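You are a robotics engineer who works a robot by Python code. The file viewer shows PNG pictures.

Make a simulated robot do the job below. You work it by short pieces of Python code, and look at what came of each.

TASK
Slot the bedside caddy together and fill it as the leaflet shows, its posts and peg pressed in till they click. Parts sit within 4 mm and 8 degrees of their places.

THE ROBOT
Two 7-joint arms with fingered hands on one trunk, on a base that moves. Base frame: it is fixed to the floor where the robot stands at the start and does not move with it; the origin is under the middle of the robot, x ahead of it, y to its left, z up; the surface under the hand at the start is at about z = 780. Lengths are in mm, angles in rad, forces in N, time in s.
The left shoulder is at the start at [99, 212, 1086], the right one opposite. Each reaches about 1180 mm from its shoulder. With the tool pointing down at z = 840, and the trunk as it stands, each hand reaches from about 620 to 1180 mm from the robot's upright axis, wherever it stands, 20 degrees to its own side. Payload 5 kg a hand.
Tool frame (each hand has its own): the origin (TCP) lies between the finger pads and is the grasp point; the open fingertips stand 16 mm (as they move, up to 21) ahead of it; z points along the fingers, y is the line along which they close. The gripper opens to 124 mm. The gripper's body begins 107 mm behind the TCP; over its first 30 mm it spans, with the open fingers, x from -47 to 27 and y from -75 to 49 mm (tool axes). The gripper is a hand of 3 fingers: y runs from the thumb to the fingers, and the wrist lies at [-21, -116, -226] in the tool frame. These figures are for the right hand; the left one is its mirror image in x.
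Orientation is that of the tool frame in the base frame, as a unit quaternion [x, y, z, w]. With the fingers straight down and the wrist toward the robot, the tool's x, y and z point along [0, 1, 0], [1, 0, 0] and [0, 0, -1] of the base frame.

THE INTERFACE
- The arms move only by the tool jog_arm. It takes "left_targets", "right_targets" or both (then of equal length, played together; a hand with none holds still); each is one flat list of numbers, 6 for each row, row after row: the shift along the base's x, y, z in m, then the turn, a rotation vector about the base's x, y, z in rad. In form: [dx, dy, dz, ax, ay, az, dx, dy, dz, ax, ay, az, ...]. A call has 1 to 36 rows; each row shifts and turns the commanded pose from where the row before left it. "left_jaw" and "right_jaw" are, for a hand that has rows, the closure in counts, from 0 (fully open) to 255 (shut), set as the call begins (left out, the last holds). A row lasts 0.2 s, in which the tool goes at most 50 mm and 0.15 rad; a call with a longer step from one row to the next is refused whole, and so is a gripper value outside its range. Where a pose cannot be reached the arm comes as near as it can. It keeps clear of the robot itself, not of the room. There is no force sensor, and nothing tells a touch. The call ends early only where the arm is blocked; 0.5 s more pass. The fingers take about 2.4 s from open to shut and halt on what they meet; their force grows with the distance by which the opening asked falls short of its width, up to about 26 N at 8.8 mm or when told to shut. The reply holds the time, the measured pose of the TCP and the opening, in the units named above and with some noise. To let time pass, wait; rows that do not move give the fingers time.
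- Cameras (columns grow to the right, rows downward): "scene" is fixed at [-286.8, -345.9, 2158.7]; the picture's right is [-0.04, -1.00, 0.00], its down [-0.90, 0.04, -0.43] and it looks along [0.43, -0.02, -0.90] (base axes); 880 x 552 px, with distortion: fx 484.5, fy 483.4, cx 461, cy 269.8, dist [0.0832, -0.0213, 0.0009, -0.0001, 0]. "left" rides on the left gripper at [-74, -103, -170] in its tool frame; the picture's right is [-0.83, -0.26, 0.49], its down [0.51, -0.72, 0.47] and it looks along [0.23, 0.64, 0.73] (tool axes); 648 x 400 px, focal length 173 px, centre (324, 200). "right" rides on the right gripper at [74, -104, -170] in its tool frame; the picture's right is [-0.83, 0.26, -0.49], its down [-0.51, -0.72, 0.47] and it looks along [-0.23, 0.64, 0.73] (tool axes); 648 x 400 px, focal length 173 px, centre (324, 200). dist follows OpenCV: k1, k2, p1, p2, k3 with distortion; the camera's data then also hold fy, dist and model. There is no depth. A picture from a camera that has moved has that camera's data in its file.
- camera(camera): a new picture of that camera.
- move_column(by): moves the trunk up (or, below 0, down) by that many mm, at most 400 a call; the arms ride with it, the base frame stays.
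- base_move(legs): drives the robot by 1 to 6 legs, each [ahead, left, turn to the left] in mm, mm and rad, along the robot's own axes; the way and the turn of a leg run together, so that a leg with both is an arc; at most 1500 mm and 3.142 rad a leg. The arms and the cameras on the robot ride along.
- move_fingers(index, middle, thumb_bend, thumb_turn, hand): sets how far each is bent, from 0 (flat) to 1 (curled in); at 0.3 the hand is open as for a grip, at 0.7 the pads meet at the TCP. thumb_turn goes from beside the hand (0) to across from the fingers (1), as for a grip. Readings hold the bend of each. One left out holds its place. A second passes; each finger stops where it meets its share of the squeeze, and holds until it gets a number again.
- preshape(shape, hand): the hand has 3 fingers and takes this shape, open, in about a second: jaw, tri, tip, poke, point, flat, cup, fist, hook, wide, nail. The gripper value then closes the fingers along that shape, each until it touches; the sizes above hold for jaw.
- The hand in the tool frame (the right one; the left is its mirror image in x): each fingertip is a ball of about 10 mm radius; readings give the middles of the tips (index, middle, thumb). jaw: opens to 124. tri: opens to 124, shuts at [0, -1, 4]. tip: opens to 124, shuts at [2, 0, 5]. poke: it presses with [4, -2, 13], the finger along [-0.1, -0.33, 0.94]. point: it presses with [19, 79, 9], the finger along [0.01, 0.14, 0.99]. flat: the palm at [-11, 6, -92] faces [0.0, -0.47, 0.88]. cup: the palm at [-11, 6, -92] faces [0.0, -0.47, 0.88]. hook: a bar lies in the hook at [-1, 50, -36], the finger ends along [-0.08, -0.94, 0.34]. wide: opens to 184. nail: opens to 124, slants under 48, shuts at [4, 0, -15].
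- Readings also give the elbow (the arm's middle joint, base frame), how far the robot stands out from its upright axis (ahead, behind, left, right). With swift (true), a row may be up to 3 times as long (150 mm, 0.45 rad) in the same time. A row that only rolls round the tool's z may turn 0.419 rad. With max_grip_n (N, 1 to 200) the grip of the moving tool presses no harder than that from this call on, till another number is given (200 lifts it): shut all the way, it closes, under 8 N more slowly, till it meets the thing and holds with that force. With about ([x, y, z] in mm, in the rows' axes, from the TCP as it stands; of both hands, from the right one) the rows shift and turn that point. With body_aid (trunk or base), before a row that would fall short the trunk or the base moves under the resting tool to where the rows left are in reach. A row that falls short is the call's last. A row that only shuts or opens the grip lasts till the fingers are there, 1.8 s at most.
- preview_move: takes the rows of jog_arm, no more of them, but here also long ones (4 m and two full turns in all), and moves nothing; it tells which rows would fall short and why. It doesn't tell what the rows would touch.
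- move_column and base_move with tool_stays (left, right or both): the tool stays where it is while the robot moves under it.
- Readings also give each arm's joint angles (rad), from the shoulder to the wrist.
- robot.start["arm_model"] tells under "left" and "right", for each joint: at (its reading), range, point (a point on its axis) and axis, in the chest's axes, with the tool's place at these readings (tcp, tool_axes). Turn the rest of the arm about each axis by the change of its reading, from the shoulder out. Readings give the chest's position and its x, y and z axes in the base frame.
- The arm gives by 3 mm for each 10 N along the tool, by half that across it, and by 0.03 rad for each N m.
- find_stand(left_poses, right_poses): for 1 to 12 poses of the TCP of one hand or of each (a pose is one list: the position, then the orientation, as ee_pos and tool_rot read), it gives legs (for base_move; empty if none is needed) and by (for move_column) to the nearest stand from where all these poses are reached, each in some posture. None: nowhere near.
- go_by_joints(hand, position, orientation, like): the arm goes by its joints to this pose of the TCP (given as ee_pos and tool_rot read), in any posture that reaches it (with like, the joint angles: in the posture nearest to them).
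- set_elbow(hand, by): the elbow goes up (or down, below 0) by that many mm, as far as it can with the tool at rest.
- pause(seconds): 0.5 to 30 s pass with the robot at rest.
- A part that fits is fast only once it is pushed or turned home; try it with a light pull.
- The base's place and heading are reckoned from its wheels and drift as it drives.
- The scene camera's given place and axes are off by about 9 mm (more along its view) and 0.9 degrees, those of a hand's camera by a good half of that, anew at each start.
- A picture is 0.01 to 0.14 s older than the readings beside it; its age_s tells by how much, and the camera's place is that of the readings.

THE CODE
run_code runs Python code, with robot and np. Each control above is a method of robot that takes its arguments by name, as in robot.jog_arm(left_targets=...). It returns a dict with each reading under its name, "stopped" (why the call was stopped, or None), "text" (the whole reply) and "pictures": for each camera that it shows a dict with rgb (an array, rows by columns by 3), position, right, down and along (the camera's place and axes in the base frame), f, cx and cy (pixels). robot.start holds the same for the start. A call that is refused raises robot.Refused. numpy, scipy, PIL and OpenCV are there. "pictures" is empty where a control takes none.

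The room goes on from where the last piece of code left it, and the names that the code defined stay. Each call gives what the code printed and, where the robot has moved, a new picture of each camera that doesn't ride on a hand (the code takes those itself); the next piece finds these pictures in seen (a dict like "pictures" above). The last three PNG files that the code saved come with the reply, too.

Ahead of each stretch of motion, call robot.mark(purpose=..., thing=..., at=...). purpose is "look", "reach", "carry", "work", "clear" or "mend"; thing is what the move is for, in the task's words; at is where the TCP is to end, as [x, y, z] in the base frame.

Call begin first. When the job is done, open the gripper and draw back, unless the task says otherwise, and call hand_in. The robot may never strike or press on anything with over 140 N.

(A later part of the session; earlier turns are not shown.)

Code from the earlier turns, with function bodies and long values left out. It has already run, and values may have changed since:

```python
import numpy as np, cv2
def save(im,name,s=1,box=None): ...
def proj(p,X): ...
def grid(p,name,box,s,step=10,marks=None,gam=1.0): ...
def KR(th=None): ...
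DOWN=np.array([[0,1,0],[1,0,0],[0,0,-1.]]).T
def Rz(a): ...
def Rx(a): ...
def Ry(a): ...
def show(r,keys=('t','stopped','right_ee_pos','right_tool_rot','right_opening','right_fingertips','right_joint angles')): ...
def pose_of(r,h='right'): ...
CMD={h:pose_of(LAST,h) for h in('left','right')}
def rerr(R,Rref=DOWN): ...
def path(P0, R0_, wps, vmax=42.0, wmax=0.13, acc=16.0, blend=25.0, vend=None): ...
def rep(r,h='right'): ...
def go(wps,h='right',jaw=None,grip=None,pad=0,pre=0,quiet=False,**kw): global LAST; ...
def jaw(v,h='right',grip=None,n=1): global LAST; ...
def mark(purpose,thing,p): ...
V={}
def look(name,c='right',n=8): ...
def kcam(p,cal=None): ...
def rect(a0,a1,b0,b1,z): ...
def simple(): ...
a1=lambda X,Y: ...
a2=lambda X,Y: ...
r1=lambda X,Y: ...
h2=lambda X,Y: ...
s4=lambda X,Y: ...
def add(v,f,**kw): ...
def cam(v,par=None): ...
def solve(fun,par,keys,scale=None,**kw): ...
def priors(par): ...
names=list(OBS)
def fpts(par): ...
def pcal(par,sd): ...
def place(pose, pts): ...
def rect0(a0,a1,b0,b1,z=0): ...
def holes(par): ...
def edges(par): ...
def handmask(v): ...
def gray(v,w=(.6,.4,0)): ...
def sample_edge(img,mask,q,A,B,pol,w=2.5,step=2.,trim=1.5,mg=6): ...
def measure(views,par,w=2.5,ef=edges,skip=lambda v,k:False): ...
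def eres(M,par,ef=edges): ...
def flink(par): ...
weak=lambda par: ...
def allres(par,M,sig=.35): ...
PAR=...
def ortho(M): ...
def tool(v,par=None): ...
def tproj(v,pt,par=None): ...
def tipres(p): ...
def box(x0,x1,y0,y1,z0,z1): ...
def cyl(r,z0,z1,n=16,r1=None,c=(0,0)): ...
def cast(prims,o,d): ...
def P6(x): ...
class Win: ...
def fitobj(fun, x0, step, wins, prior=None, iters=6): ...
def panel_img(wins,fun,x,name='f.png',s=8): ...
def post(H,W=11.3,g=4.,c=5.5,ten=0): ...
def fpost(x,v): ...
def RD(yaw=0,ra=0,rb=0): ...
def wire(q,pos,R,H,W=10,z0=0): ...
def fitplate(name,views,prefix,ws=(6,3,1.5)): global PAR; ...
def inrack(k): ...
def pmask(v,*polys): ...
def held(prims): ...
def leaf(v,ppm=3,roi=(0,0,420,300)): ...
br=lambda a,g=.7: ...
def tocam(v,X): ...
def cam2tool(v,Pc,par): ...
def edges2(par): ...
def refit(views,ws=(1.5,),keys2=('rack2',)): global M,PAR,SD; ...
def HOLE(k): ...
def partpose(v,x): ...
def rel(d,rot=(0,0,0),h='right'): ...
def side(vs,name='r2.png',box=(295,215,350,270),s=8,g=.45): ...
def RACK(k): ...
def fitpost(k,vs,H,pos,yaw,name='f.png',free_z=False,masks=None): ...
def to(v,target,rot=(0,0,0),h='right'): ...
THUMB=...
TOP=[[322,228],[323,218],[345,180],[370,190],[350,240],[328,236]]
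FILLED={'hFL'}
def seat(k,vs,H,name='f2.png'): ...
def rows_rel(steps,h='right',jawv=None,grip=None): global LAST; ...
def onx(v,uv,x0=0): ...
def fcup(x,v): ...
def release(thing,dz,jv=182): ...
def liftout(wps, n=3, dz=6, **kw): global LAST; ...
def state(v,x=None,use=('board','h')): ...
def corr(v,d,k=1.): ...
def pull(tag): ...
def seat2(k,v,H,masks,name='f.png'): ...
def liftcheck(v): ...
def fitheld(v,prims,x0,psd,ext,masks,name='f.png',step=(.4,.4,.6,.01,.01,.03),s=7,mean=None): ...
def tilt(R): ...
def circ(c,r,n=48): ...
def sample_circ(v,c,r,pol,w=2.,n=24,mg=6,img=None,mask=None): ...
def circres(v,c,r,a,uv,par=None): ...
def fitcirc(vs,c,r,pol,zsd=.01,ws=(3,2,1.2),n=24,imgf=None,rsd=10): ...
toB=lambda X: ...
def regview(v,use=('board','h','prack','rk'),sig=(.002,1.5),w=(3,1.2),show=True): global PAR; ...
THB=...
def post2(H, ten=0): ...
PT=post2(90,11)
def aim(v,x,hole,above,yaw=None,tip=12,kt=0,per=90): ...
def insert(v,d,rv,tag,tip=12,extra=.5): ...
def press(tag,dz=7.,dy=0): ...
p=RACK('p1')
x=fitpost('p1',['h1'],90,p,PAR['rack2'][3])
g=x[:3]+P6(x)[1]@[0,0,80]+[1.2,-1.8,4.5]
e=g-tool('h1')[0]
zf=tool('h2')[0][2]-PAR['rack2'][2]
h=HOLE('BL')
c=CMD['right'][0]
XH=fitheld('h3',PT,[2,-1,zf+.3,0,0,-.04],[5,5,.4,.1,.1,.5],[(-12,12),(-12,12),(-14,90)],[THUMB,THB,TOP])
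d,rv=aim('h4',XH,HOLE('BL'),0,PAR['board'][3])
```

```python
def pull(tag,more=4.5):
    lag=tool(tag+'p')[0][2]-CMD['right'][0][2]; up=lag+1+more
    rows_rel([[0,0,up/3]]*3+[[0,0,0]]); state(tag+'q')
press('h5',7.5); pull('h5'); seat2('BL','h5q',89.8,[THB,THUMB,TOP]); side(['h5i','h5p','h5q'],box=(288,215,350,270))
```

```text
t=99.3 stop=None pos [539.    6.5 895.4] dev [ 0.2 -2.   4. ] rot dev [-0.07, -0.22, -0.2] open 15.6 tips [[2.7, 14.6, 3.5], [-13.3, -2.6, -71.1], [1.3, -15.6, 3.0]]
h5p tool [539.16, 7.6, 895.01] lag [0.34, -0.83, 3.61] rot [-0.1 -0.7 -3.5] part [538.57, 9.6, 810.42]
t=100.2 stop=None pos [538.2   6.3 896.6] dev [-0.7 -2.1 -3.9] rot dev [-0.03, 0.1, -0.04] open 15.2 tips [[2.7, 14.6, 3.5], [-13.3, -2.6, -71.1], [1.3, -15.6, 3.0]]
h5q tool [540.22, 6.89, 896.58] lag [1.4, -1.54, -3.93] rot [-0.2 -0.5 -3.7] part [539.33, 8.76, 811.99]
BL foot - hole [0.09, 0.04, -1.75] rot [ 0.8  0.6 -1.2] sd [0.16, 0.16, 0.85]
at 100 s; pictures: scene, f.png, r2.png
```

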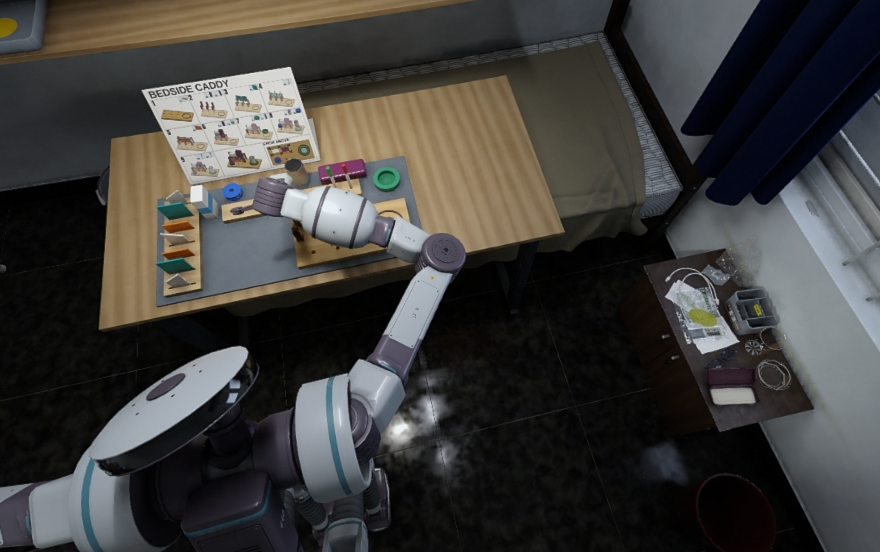

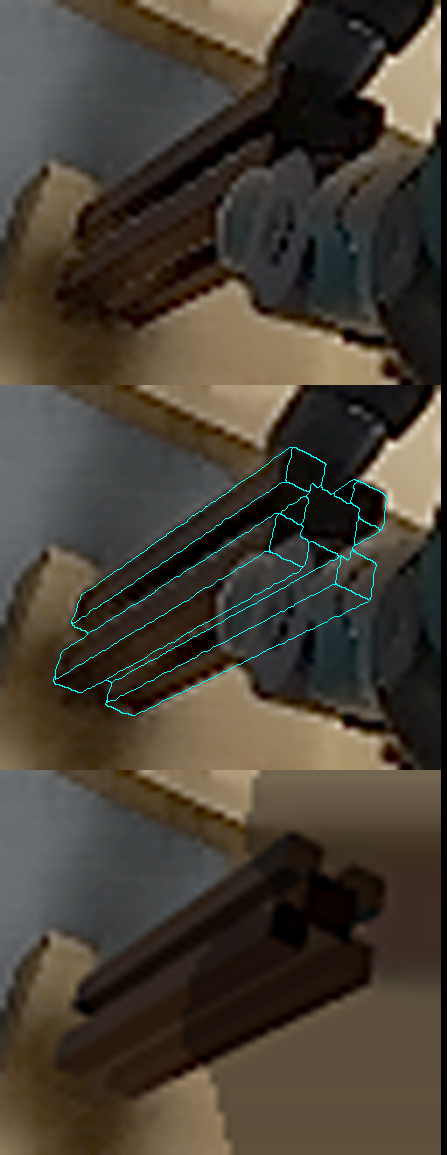

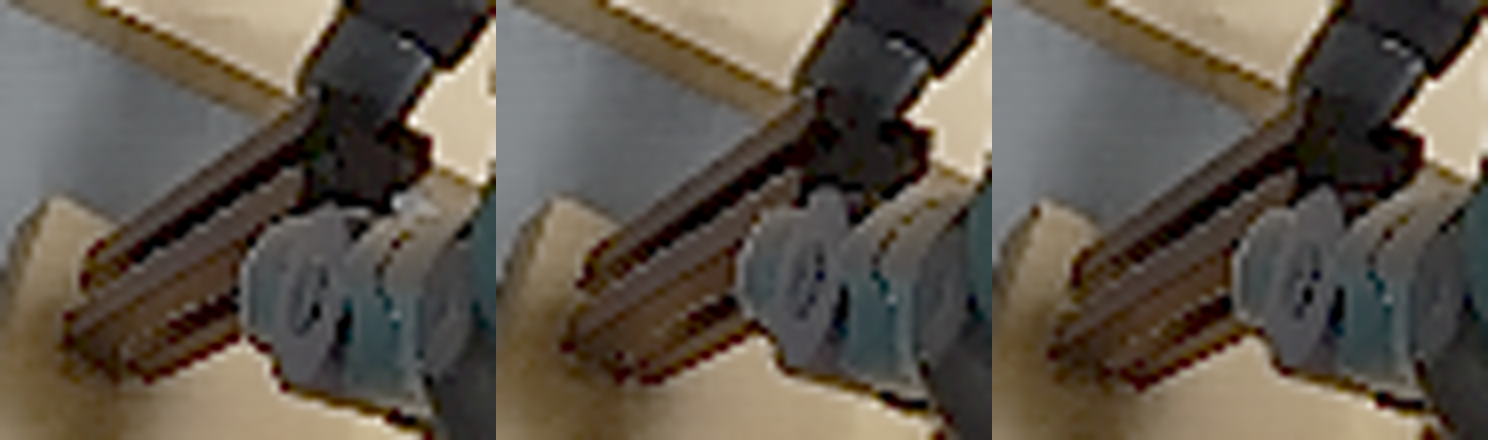

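```python
FILLED.add('hBL')
ZP=PAR['prack'][2]
def slab(t,W,Hl,Hr,z0=0):
    # thickness along x, width along y; height Hl at +y, Hr at -y
    N,o,i=box(-t/2,t/2,-W/2,W/2,z0,1); k=(Hl-Hr)/W; N=N.copy(); o=o.copy(); N[4]=[0,-k,1]; o[4]=(Hl+Hr)/2; return (N,o,i)
for v in('h1','g1','d1'): regview(v,use=('board','h','prack'),show=False)
fpan=lambda x,v:([slab(*x[6:10])],)+P6(x)
PAN={}
def fitpan(k,vs,a,b,W,Hl,Hr,name=None,t=4.2,s=3):
    x=np.r_[a,b,ZP,0,0,PAR['prack'][3],t,W,Hl,Hr]
    for it in range(2):
        wins=[Win(v,*fpan(x,v),ext=[(-3,3),(-W/2,W/2),(0,max(Hl,Hr))],mask=handmask(v),ss=3) for v in vs]
        x,sd=fitobj(fpan,x,[.4,.4,0,.008,.008,.015,.3,.5,.5,.5],wins,iters=6)
    print(k,x[:2].round(2).tolist(),np.degrees(x[3:6]),x[6:].round(2).tolist()); PAN[k]=x
    if name: panel_img(wins,fpan,x,name,s)
XP=dict(zip(names,PAR['X'].reshape(-1,3)))
for k in('teal1L','teal1R','or1L','or1R','w1L','w1R','w2R'): print(k,XP[k])
fitpan('t1',['a1','a2','h1','R1'],646,354,70,72,72,'f.png')
fitpan('o1',['a1','a2','h1','L0'],598,355,70,42,42,'f2.png')
fitpan('w2',['a1','R1','h1','L1'],550,355.6,47,72,42,'f3.png')
```

```text
teal1L [645.2 388.3 878.6]
teal1R [644.2 319.1 881.1]
or1L [597.6 389.7 849.7]
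or1R [596.8 320.  850.9]
w1L [692.3 377.  850.2]
w1R [692.5 330.  879.4]
w2R [549.1 332.  850.3]
t1 [644.59, 354.06] [ 0.2 -0.  -0.8] [4.3, 70.01, 71.55, 71.5]
o1 [596.49, 354.2] [-0.7  0.9 -0.9] [4.2, 70.38, 41.54, 40.46]
w2 [548.35, 355.33] [-0.2  1.  -0.2] [4.09, 46.74, 70.99, 40.52]
at 100 s; pictures: f.png, f2.png, f3.png
```

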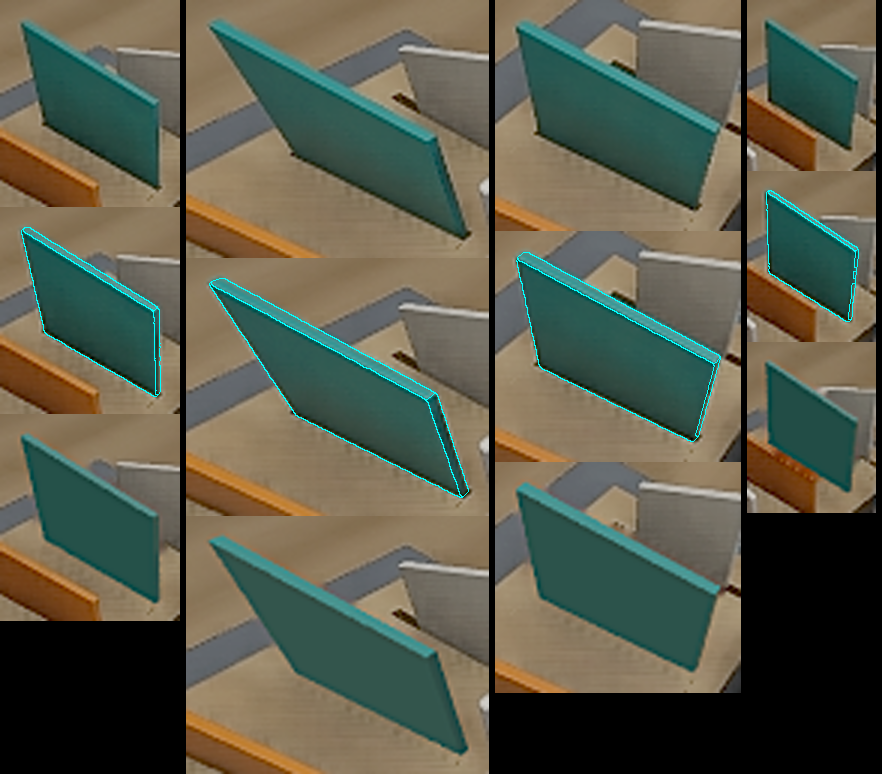

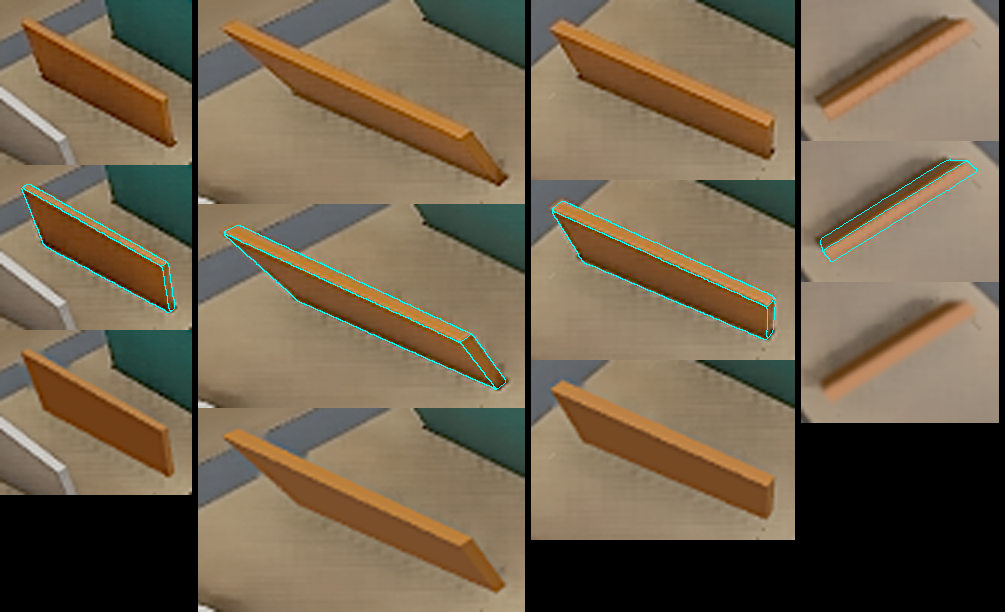

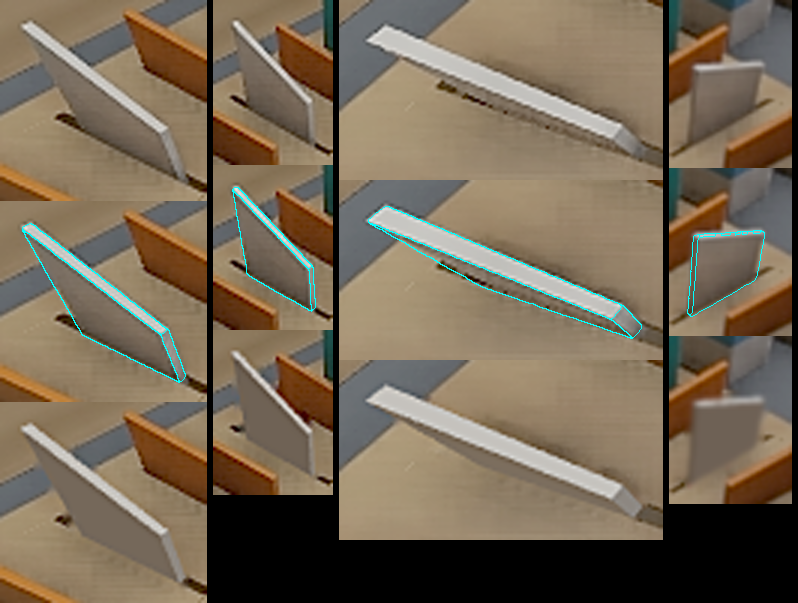

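```python
fitpan('t2',['R1','a1','L1','f1'],452.5,356.6,70,71.5,71.5)
fitpan('o2',['R1','a1','h1','L1'],500.4,356,70,41,41)
fitpan('w1',['h1','a2','g1','L0'],692.5,353.5,46.7,40.5,71)
fitpan('w3',['R1','L1','f1','f2'],404.4,357,46.7,40.5,71)
release('tall post',-3.5); c=CMD['right'][0]
g=np.array([PAN['t1'][0]+.5,PAN['t1'][1]+2,874.5]); mark('reach','teal back panel',g)
r=go([[c[0],c[1],925],[c[0]+10,c[1]+35,945]],quiet=True)
r=robot.preshape(shape='jaw',hand='right')
r=go([[590,200,950],([g[0],g[1],945],RD(-.8)),[g[0],g[1],915]],jaw=205,pad=1,vend=10); print(r['right_joint angles'],r['right_elbow'])
state('i1',use=('board','h','prack','rk')); save(V['i1'],'r.png',2)
```

```text
t2 [453.13, 356.3] [-0.4  0.6 -0.8] [4.15, 69.77, 70.57, 69.68]
o2 [500.64, 355.57] [-0.5  0.9 -0.8] [3.93, 70.42, 41.63, 40.58]
w1 [692.76, 353.69] [ 0.  -0.1 -1.2] [4.36, 46.67, 41.19, 71.04]
w3 [405.65, 357.78] [-0.   0.2  0.1] [4.34, 45.99, 41.19, 69.36]
t=101.3 stop=None pos [537.8   7.2 895.8] dev [-1.  -1.2 -1.2] rot dev [-0.03, 0.1, -0.04] open 29.5 tips [[1.7, 23.3, 5.3], [-11.8, -2.8, -68.1], [-0.3, -24.9, 3.4]]
t=106.4 stop=None pos [644.9 355.2 912.8] dev [-0.2 -0.9 -2.2] rot dev [-0.07, 0.09, 0.01] open 23.4 tips [[8.1, 21.7, 4.4], [-14.9, 22.3, 5.4], [0.0, -22.8, 4.2]]
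[2.201, -0.04, -1.433, 1.086, 0.922, -1.414, 1.143] [309.7, 18.4, 1086.1]
i1 tool [645.91, 353.92, 913.69] lag [0.82, -2.15, -1.31] rot [-0.   0.1 -1. ] part [644.02, 356.03, 829.12]
at 106 s; pictures: scene, r.png
```

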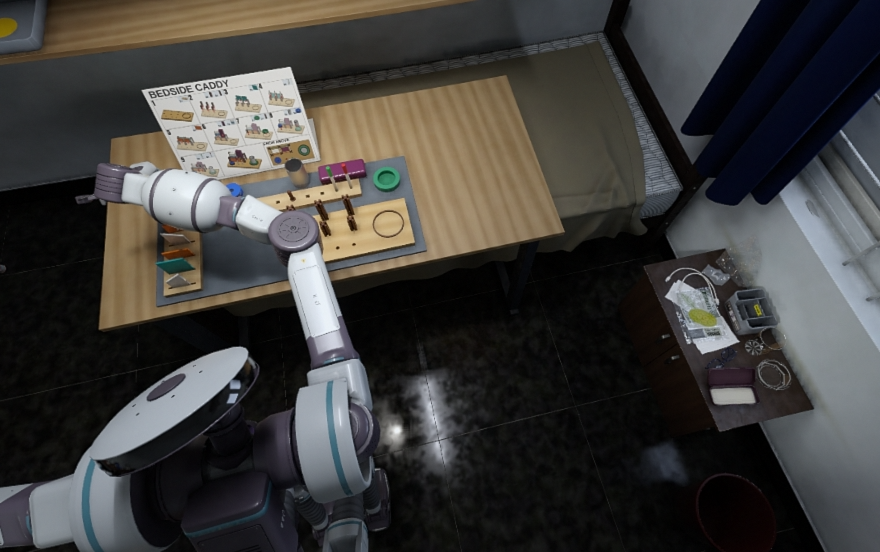

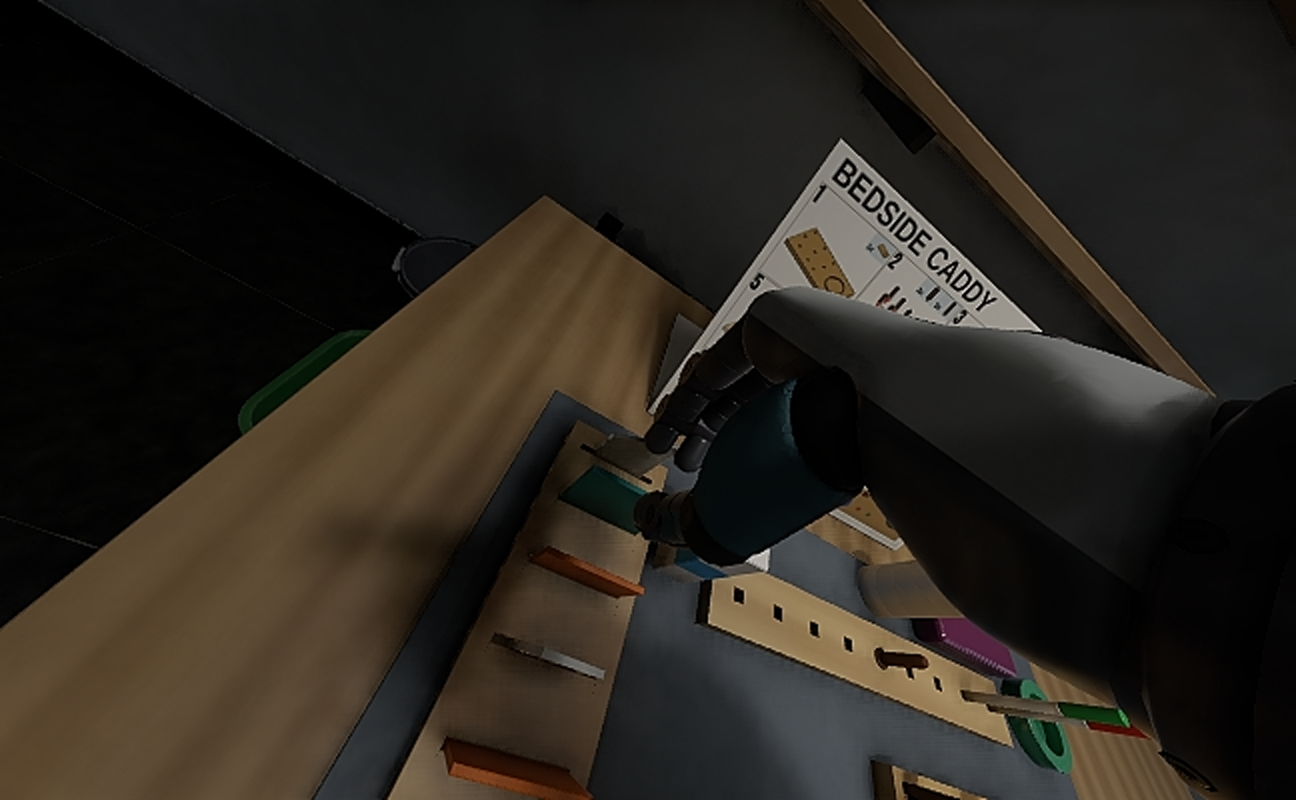

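```python
r=go([g-[.6,-1.8,-1.3]],vmax=22,acc=10,vend=7,pad=1); state('i2',use=('prack','rk','board')); e=g-tool('i2')[0]; print(e)
if abs(e[0])<2:
    r=rows_rel([[e[0]*.7,0,0]]+[[0,0,0]]*4,jawv=255,grip=7); state('i3',use=('prack','rk','board')); side(['i2','i3'],box=(280,205,360,285))
```

```text
t=107.5 stop=None pos [644.3 355.9 874.7] dev [-0.2 -2.  -1.1] rot dev [0.09, 0.07, 0.01] open 23.4 tips [[8.1, 21.7, 4.4], [-14.9, 22.3, 5.4], [0.0, -22.8, 4.2]]
i2 tool [644.81, 355.68, 875.21] lag [0.32, -2.19, -0.59] rot [ 0.1  0.1 -1. ] part [642.99, 357.96, 790.64]
[ 0.3  0.4 -0.7]
t=109.7 stop=None pos [644.5 356.1 875.8] dev [-0.2 -1.8  0. ] rot dev [0.09, 0.07, 0.01] open 0.0 tips [[7.9, 8.8, 5.3], [-15.8, 8.9, 4.9], [-0.2, -10.8, 4.2]]
i3 tool [644.98, 355.84, 875.69] lag [0.3, -2.02, -0.11] rot [ 0.1  0.  -0.9] part [643.24, 358.15, 791.12]
at 110 s; pictures: scene, r2.png
```

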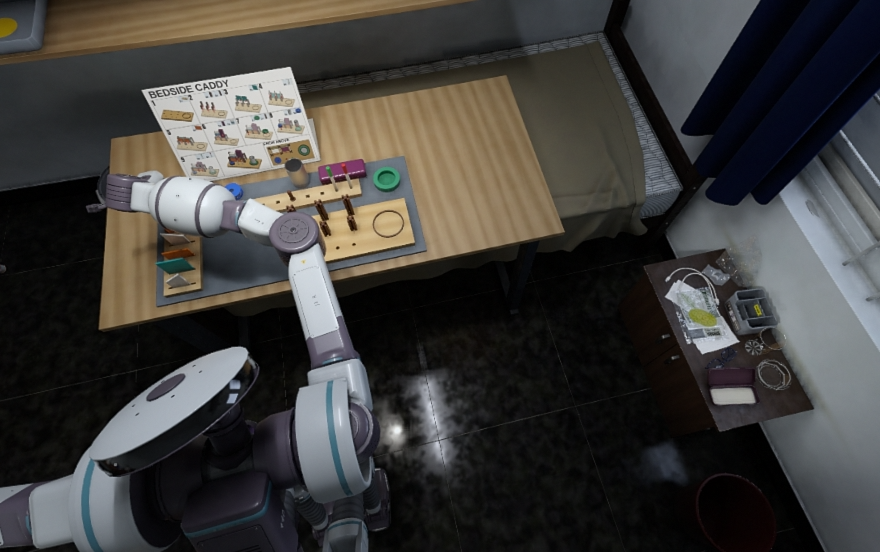

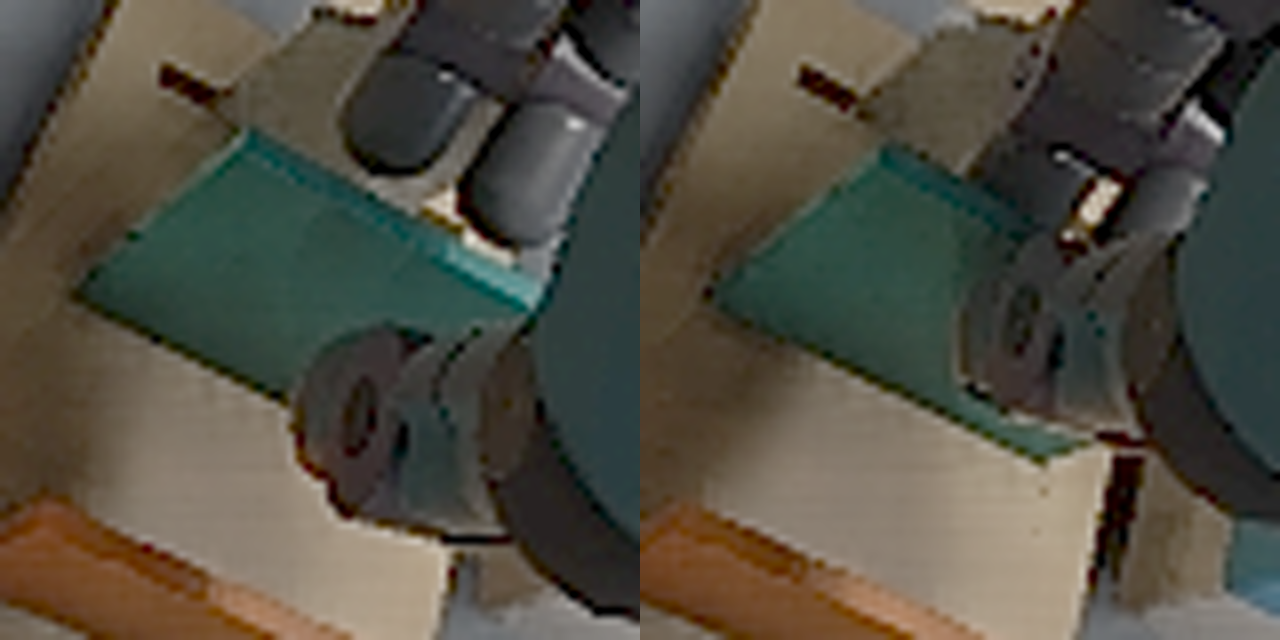

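```python
def SLOT(k1,k2): return (HOLE(k1)+HOLE(k2))/2
s_=SLOT('BM','BR'); mark('carry','teal back panel',s_+[2,2,80]); c=CMD['right'][0]
r=liftout([[c[0],c[1],975],[600,300,1000],[s_[0]+2,s_[1]+20,1000],[s_[0]+2,s_[1]+2,996]],n=3,dz=5,blend=30)
state('i4'); save(V['i4'],'r.png',2); grid(V['i4'],'r2.png',(265,200,365,290),10,10,gam=.55)
```

```text
t=113.9 stop=None pos [ 537.9 -114.1  995.1] dev [-0.4 -3.5 -0.9] rot dev [0.09, 0.07, 0.01] open 0.0 tips [[7.9, 8.8, 5.3], [-15.8, 8.9, 4.9], [-0.2, -10.8, 4.2]]
i4 tool [539.26, -113.73, 992.93] lag [0.89, -3.05, -3.07] rot [ 0.1  0.1 -1.2] part [537.34, -111.49, 908.37]
at 114 s; pictures: scene, r.png, r2.png
```

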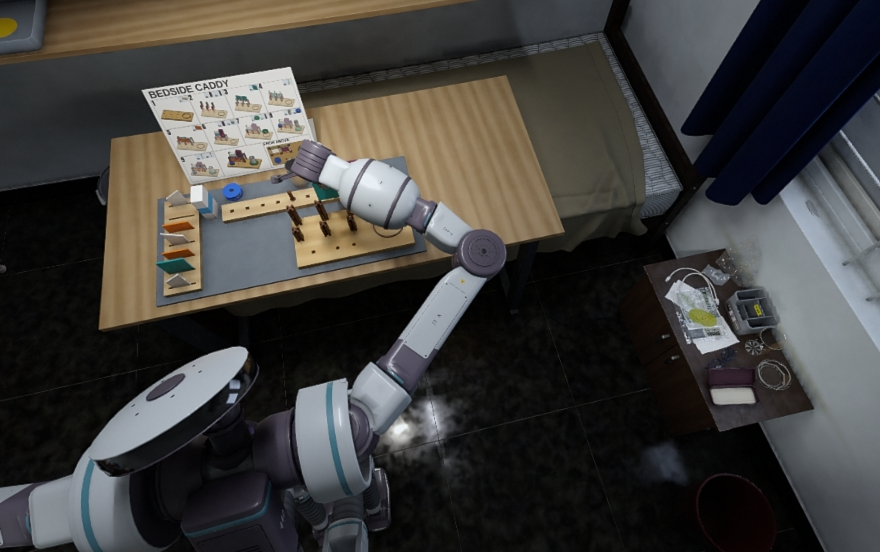

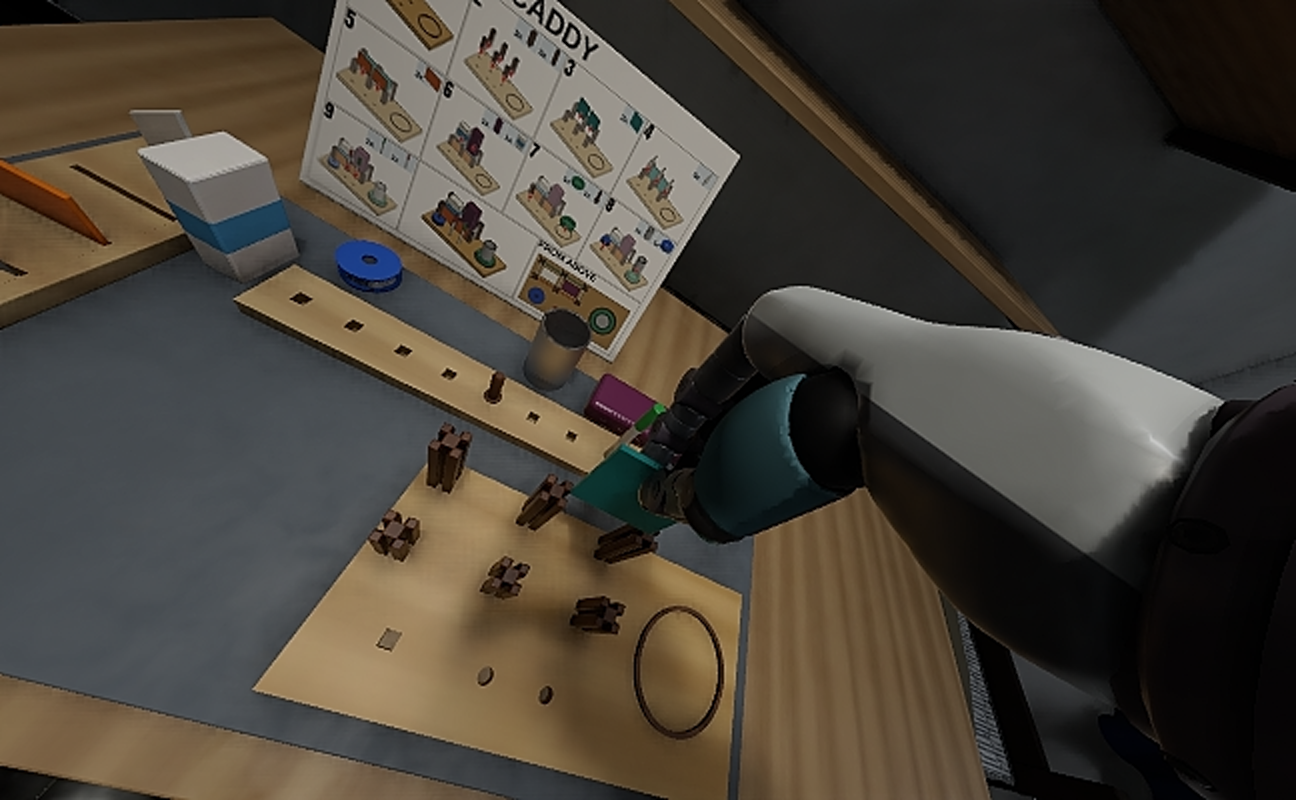

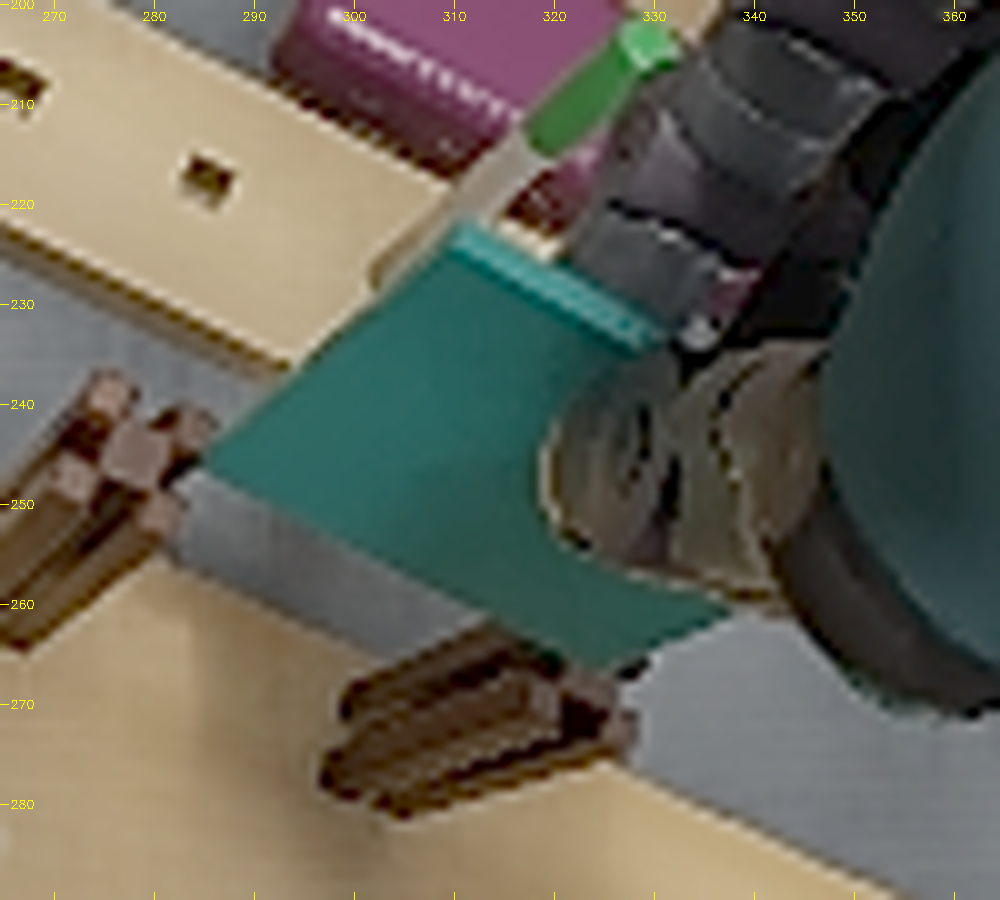

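```python
def chan(v,kind):
    a=V[v]['rgb'].astype(float)
    return {'teal':a[...,1]-a[...,0],'orange':a[...,0]-.5*(a[...,1]+a[...,2])*1.25,'white':a[...,2],'lum':a@[.3,.6,.1]}[kind]
# in-hand fit of a slab; the origin is the middle of its top edge, x[6]= height below that origin
def fslab(W,t,slope=0):
    def f(x,v):
        P_,Rt=tool(v); p,R=P6(x); return [slab(t,W,slope*W/2,-slope*W/2,z0=-x[6])],P_+Rt@p,Rt@R@DOWN.T
    return f
JTH=[[316,242],[321,235],[330,231],[334,233],[345,230],[350,210],[380,200],[380,290],[343,264],[325,260],[317,253]]
JIX=[[319,224],[327,208],[345,180],[370,190],[350,235],[333,234],[328,229]]
f=fslab(70,4.2); x=np.array([-1.8,-2.5,-5.3,0,0,0,85.])
wins=[Win('i4',*f(x,'i4'),ext=[(-3,3),(-35,35),(-88,0)],mask=pmask('i4',JTH,JIX),pad=7)]
for H0,sdH in((85,5),(83,.05),(87,.05)):
    x[6]=H0; y,sd=fitobj(f,x,[.4,.4,.5,.008,.008,.015,.6],wins,prior=(x.copy(),np.array([3,3,.5,.1,.1,.1,sdH])),iters=12)
    wins[0].prep(*f(y,'i4')); pr,pos,R=f(y,'i4'); print(y[:3],np.degrees(y[3:6]),y[6].round(1),'sd',sd.round(2).tolist(),'rms',np.sqrt(np.mean(wins[0].res(*f(y,'i4'))**2))*30,'bottom',pos+R@[0,0,-y[6]],tilt(R))
    if H0==85: panel_img(wins,f,y,'f.png',7); XH=y.copy()
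print(SLOT('BM','BR'))
q=cam('L0'); L=[]
for dz in(0,-13,-16): L.append(proj(q,place(np.r_[PAN['w2'][:2],ZP,PAR['prack'][3]],np.r_[rect0(-2.7,2.7,-36.5,36.5,dz),[[-2.7,-36.5,dz]]])))
q=cam('h1'); L=[proj(q,place(np.r_[PAN['w2'][:2],ZP,PAR['prack'][3]],np.r_[rect0(-2.7,2.7,-36.5,36.5,dz),[[-2.7,-36.5,dz]]])) for dz in(0,-13)]
grid(V['h1'],'r.png',(80,235,200,295),11,10,gam=.6); grid(V['h1'],'r2.png',(80,235,200,295),11,10,L,gam=.6)
```

```text
[-1.5 -1.5 -5.4] [ 0.4 -0.3  1.8] 88.0 sd [0.16, 0.24, 0.36, 0.01, 0.0, 0.0, 1.01] rms 6.555673720677204 bottom [ 536.9 -115.6  910.4] [-0.2  0.6 -3.1]
[-1.5 -1.3 -5.3] [1.9 0.5 1.1] 83.0 sd [0.16, 0.23, 0.35, 0.0, 0.0, 0.0, 0.05] rms 6.487619923030656 bottom [ 535.  -114.2  915.3] [ 0.7  2.  -2.3]
[-1.5 -1.4 -5.4] [ 0.7 -0.2  1.7] 87.0 sd [0.17, 0.23, 0.35, 0.0, 0.0, 0.0, 0.05] rms 6.532539532053574 bottom [ 536.5 -115.3  911.3] [-0.1  0.9 -2.9]
[ 536.4 -112.7  813.5]
at 114 s; pictures: f.png, r.png, r2.png
```

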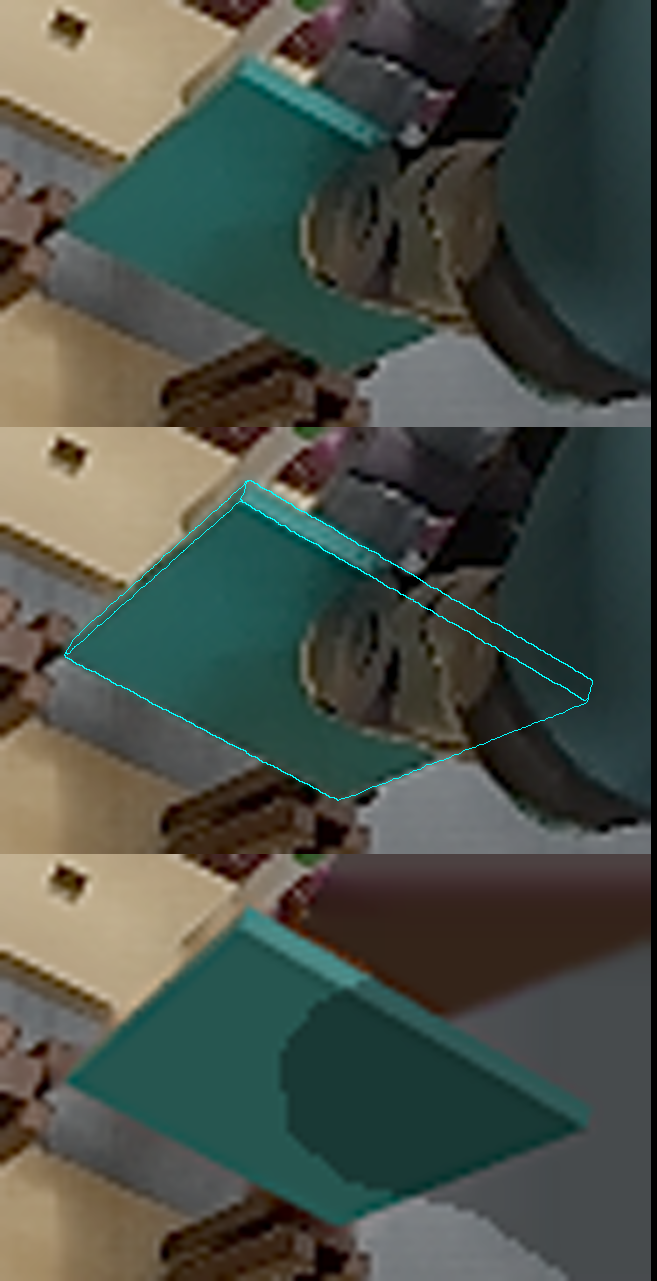

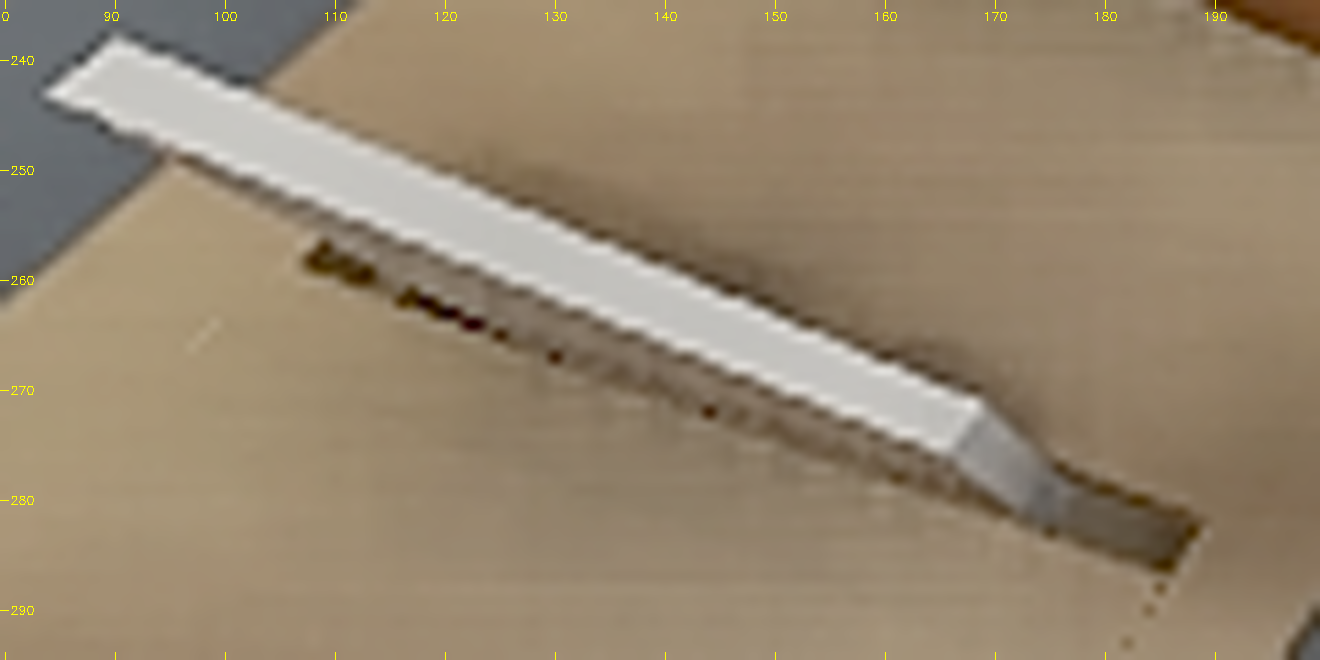

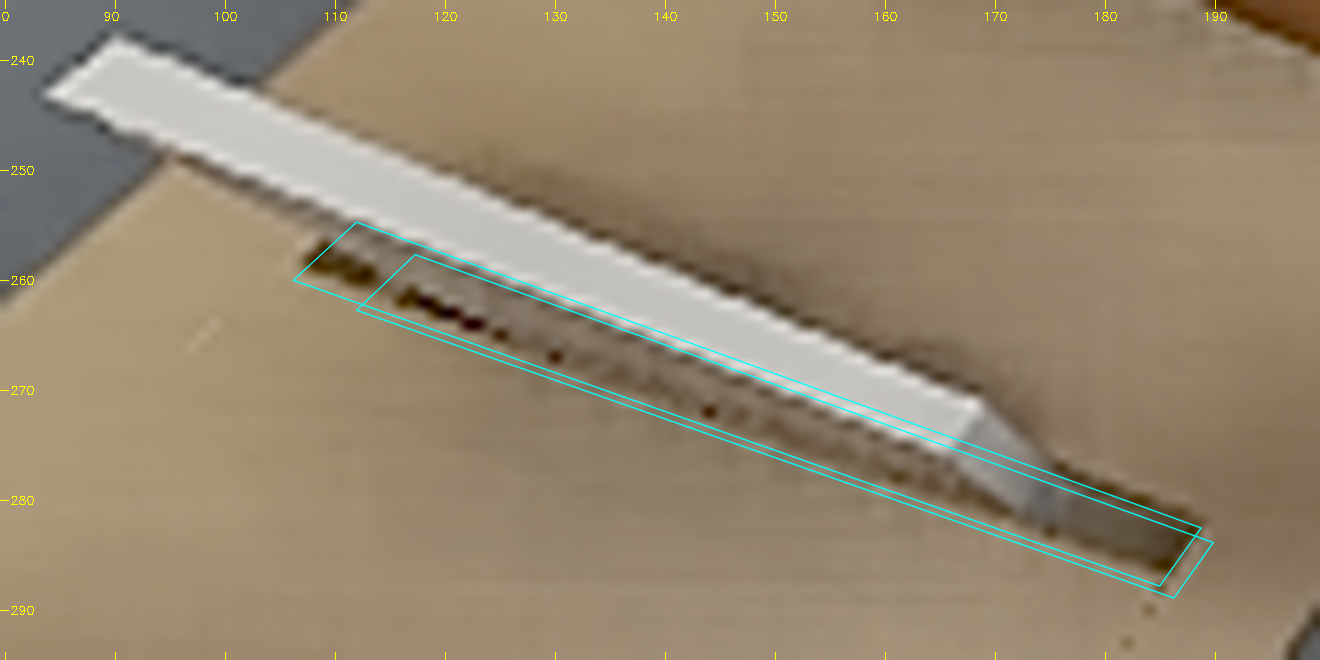

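```python
TOPS={}
def fittop(k,vs,name=None):
    H=89.8 if k[0]=='B' else 59.8; pr=post2(H); f=lambda x,v:(pr,)+P6(x)
    x=np.r_[HOLE(k),0,0,PAR['board'][3]]; wins=[Win(v,*f(x,v),ext=[(-12,12),(-12,12),(0,H)],mask=handmask(v)) for v in vs]
    x,sd=fitobj(f,x,[.4,.4,.5,.008,.008,.03],wins,prior=(x.copy(),np.array([.3,.3,2,.02,.02,.05])),iters=6)
    t=x[:3]+P6(x)[1]@[0,0,H]; TOPS[k]=toB(t); print(k,'foot',(x[:3]-HOLE(k)).round(2).tolist(),'top',(t-HOLE(k)).round(2).tolist(),'yaw',np.degrees(x[5]-PAR['board'][3]).round(1))
    if name: panel_img(wins,f,x,name,5)
for k,vs in dict(BL=['i4'],BM=['i4'],BR=['i4','f1'],FL=['i4','g3','f2'],FM=['i4','g3','f2'],FR=['i4','g3']).items(): fittop(k,vs)
def fitslab(v,W,t,H,x0,masks,slope=0,name='f.png',psd=(3,3,.5,.1,.1,.1)):
    f=fslab(W,t,slope); x=np.r_[x0,H]
    wins=[Win(v,*f(x,v),ext=[(-3,3),(-W/2,W/2),(-H-2,abs(slope)*W/2)],mask=pmask(v,*masks),pad=8)]
    y,sd=fitobj(f,x,[.4,.4,.5,.008,.008,.015,0],wins,prior=(x.copy(),np.r_[psd,1]),iters=14)
    wins[0].prep(*f(y,v)); pr,pos,R=f(y,v); print(v,'top in tool',y[:3],np.degrees(y[3:6]),'sd',sd[:3].round(2).tolist(),np.degrees(sd[3:6]),'rms',round(np.sqrt(np.mean(wins[0].res(*f(y,v))**2))*30,1),'bottom',pos+R@[0,0,-H],tilt(R))
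    if name: panel_img(wins,f,y,name,6)
    return np.r_[y[:3]+P6(y)[1]@[0,0,H],y[3:6]]
XH=fitslab('i4',70,4.2,86,[-1.5,-1.5,-5.3,0,0,0],[JTH,JIX],name=None)
def GAP(k1,k2): return place(PAR['board'],(TOPS[k1]+TOPS[k2])/2)
gp=GAP('BM','BR'); print(gp)
d,rv=aim('i4',XH,gp,4,PAR['board'][3],tip=0,kt=.7,per=180)
```

```text
BL foot [-0.07, 0.02, -0.62] top [0.3, -0.05, 89.18] yaw 3.0
BM foot [0.06, -0.03, -0.78] top [0.61, -0.18, 89.02] yaw 2.1
BR foot [-0.02, -0.38, -0.26] top [0.02, -0.26, 89.54] yaw 2.1
FL foot [0.02, -0.1, 0.21] top [0.22, -0.08, 60.01] yaw 1.0
FM foot [-0.01, -0.26, 0.29] top [0.1, -0.26, 60.09] yaw 0.6
FR foot [-0.18, 0.17, 0.38] top [0.15, -0.1, 60.18] yaw -1.5
i4 top in tool [-1.5 -1.4 -5.4] [1.  0.1 1.5] sd [0.15, 0.24, 0.36] [0.2 0.2 0.3] rms 6.5 bottom [ 536.1 -114.9  912.4] [ 0.2  1.2 -2.7]
[ 536.7 -112.9  902.8]
aim [-0.57, 2.26, -5.58] turn [-0.2 -0.8  1.9] tilt [0.2 1.2]
at 114 s; pictures: none, as the robot has not moved
```

```python
r=go([rel(d+[0,-.7,-.7],rv)],vmax=8,acc=5,pad=1); state('i5'); d,rv=aim('i5',XH,gp,0,PAR['board'][3],tip=0,per=180)
grid(V['i5'],'r2.png',(265,200,365,290),10,10,gam=.55)
```

```text
t=114.6 stop=None pos [ 536.6 -110.8  988.3] dev [-1.2 -1.7 -1.4] rot dev [0.15, 0.08, -0.26] open 0.0 tips [[7.9, 8.8, 5.3], [-15.8, 8.9, 4.9], [-0.2, -10.8, 4.2]]
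i5 tool [538.06, -111.36, 987.72] lag [0.26, -2.24, -2.0] rot [-0.1 -0.7  0.5] part [536.11, -112.8, 907.12]
aim [0.57, -0.09, -4.37] turn [0.  0.  0.2] tilt [0.  0.3]
at 115 s; pictures: scene, r2.png
```

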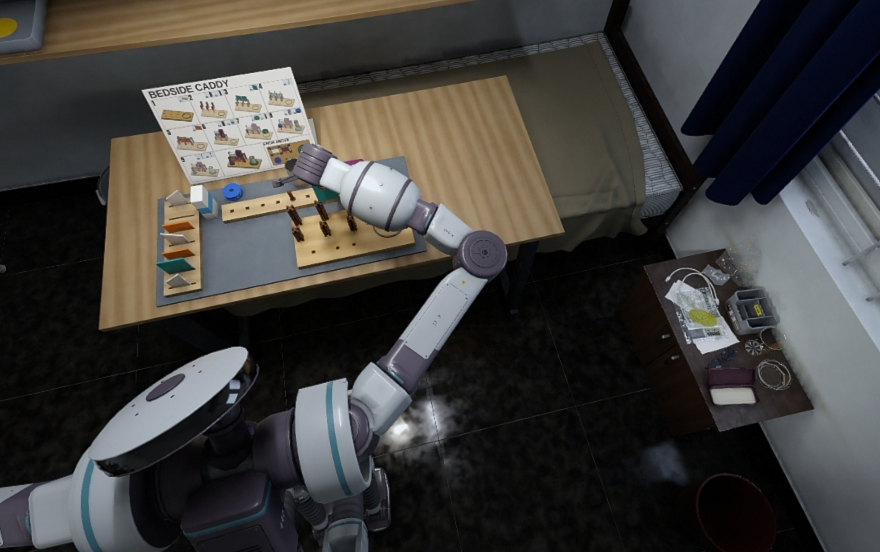

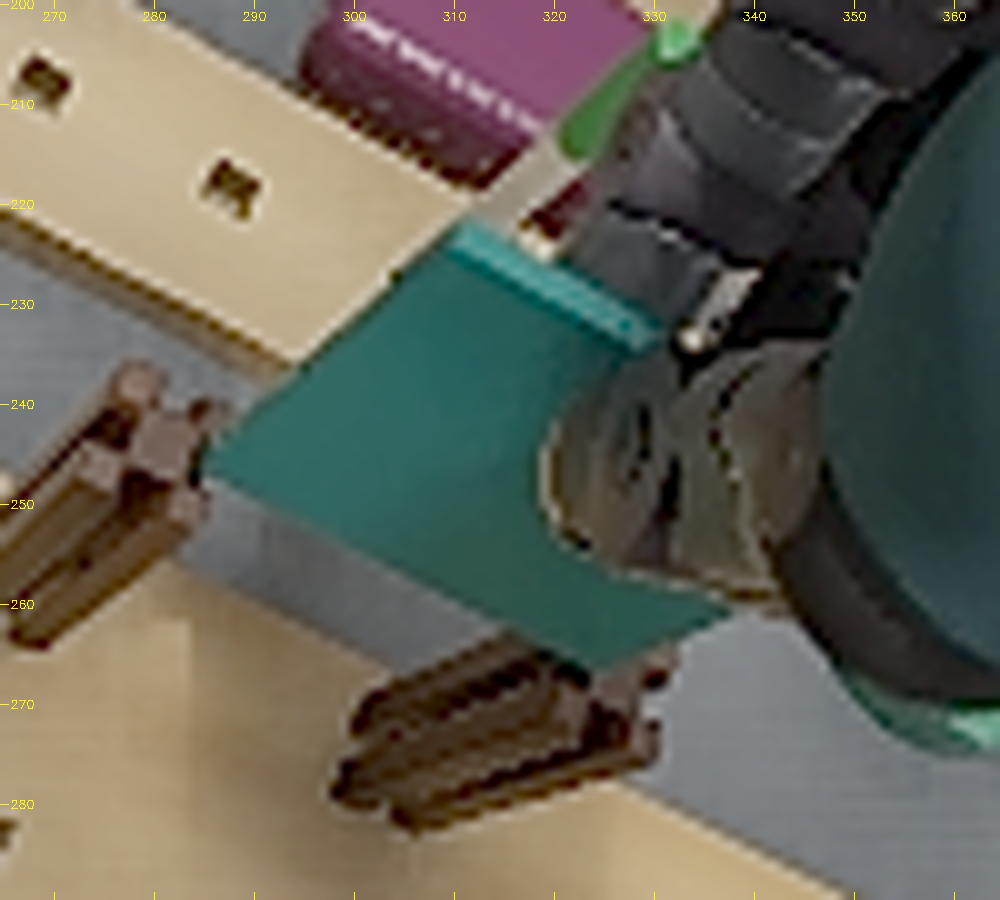

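```python
r=rows_rel([[.5,0,-1.5],[0,0,-2.5],[0,0,-3],[0,0,-4],[0,0,-5]]); state('i6'); side(['i5','i6'],box=(270,210,350,285))
```

```text
t=116.2 stop=None pos [ 538.2 -111.   972.3] dev [-0.1 -1.9 -1.4] rot dev [0.17, 0.24, -0.26] open 0.0 tips [[7.9, 8.8, 5.3], [-15.8, 8.9, 4.9], [-0.2, -10.8, 4.2]]
i6 tool [539.95, -111.38, 971.66] lag [1.66, -2.26, -2.05] rot [-0.1 -0.6  0.4] part [537.89, -112.89, 891.07]
at 116 s; pictures: scene, r2.png
```

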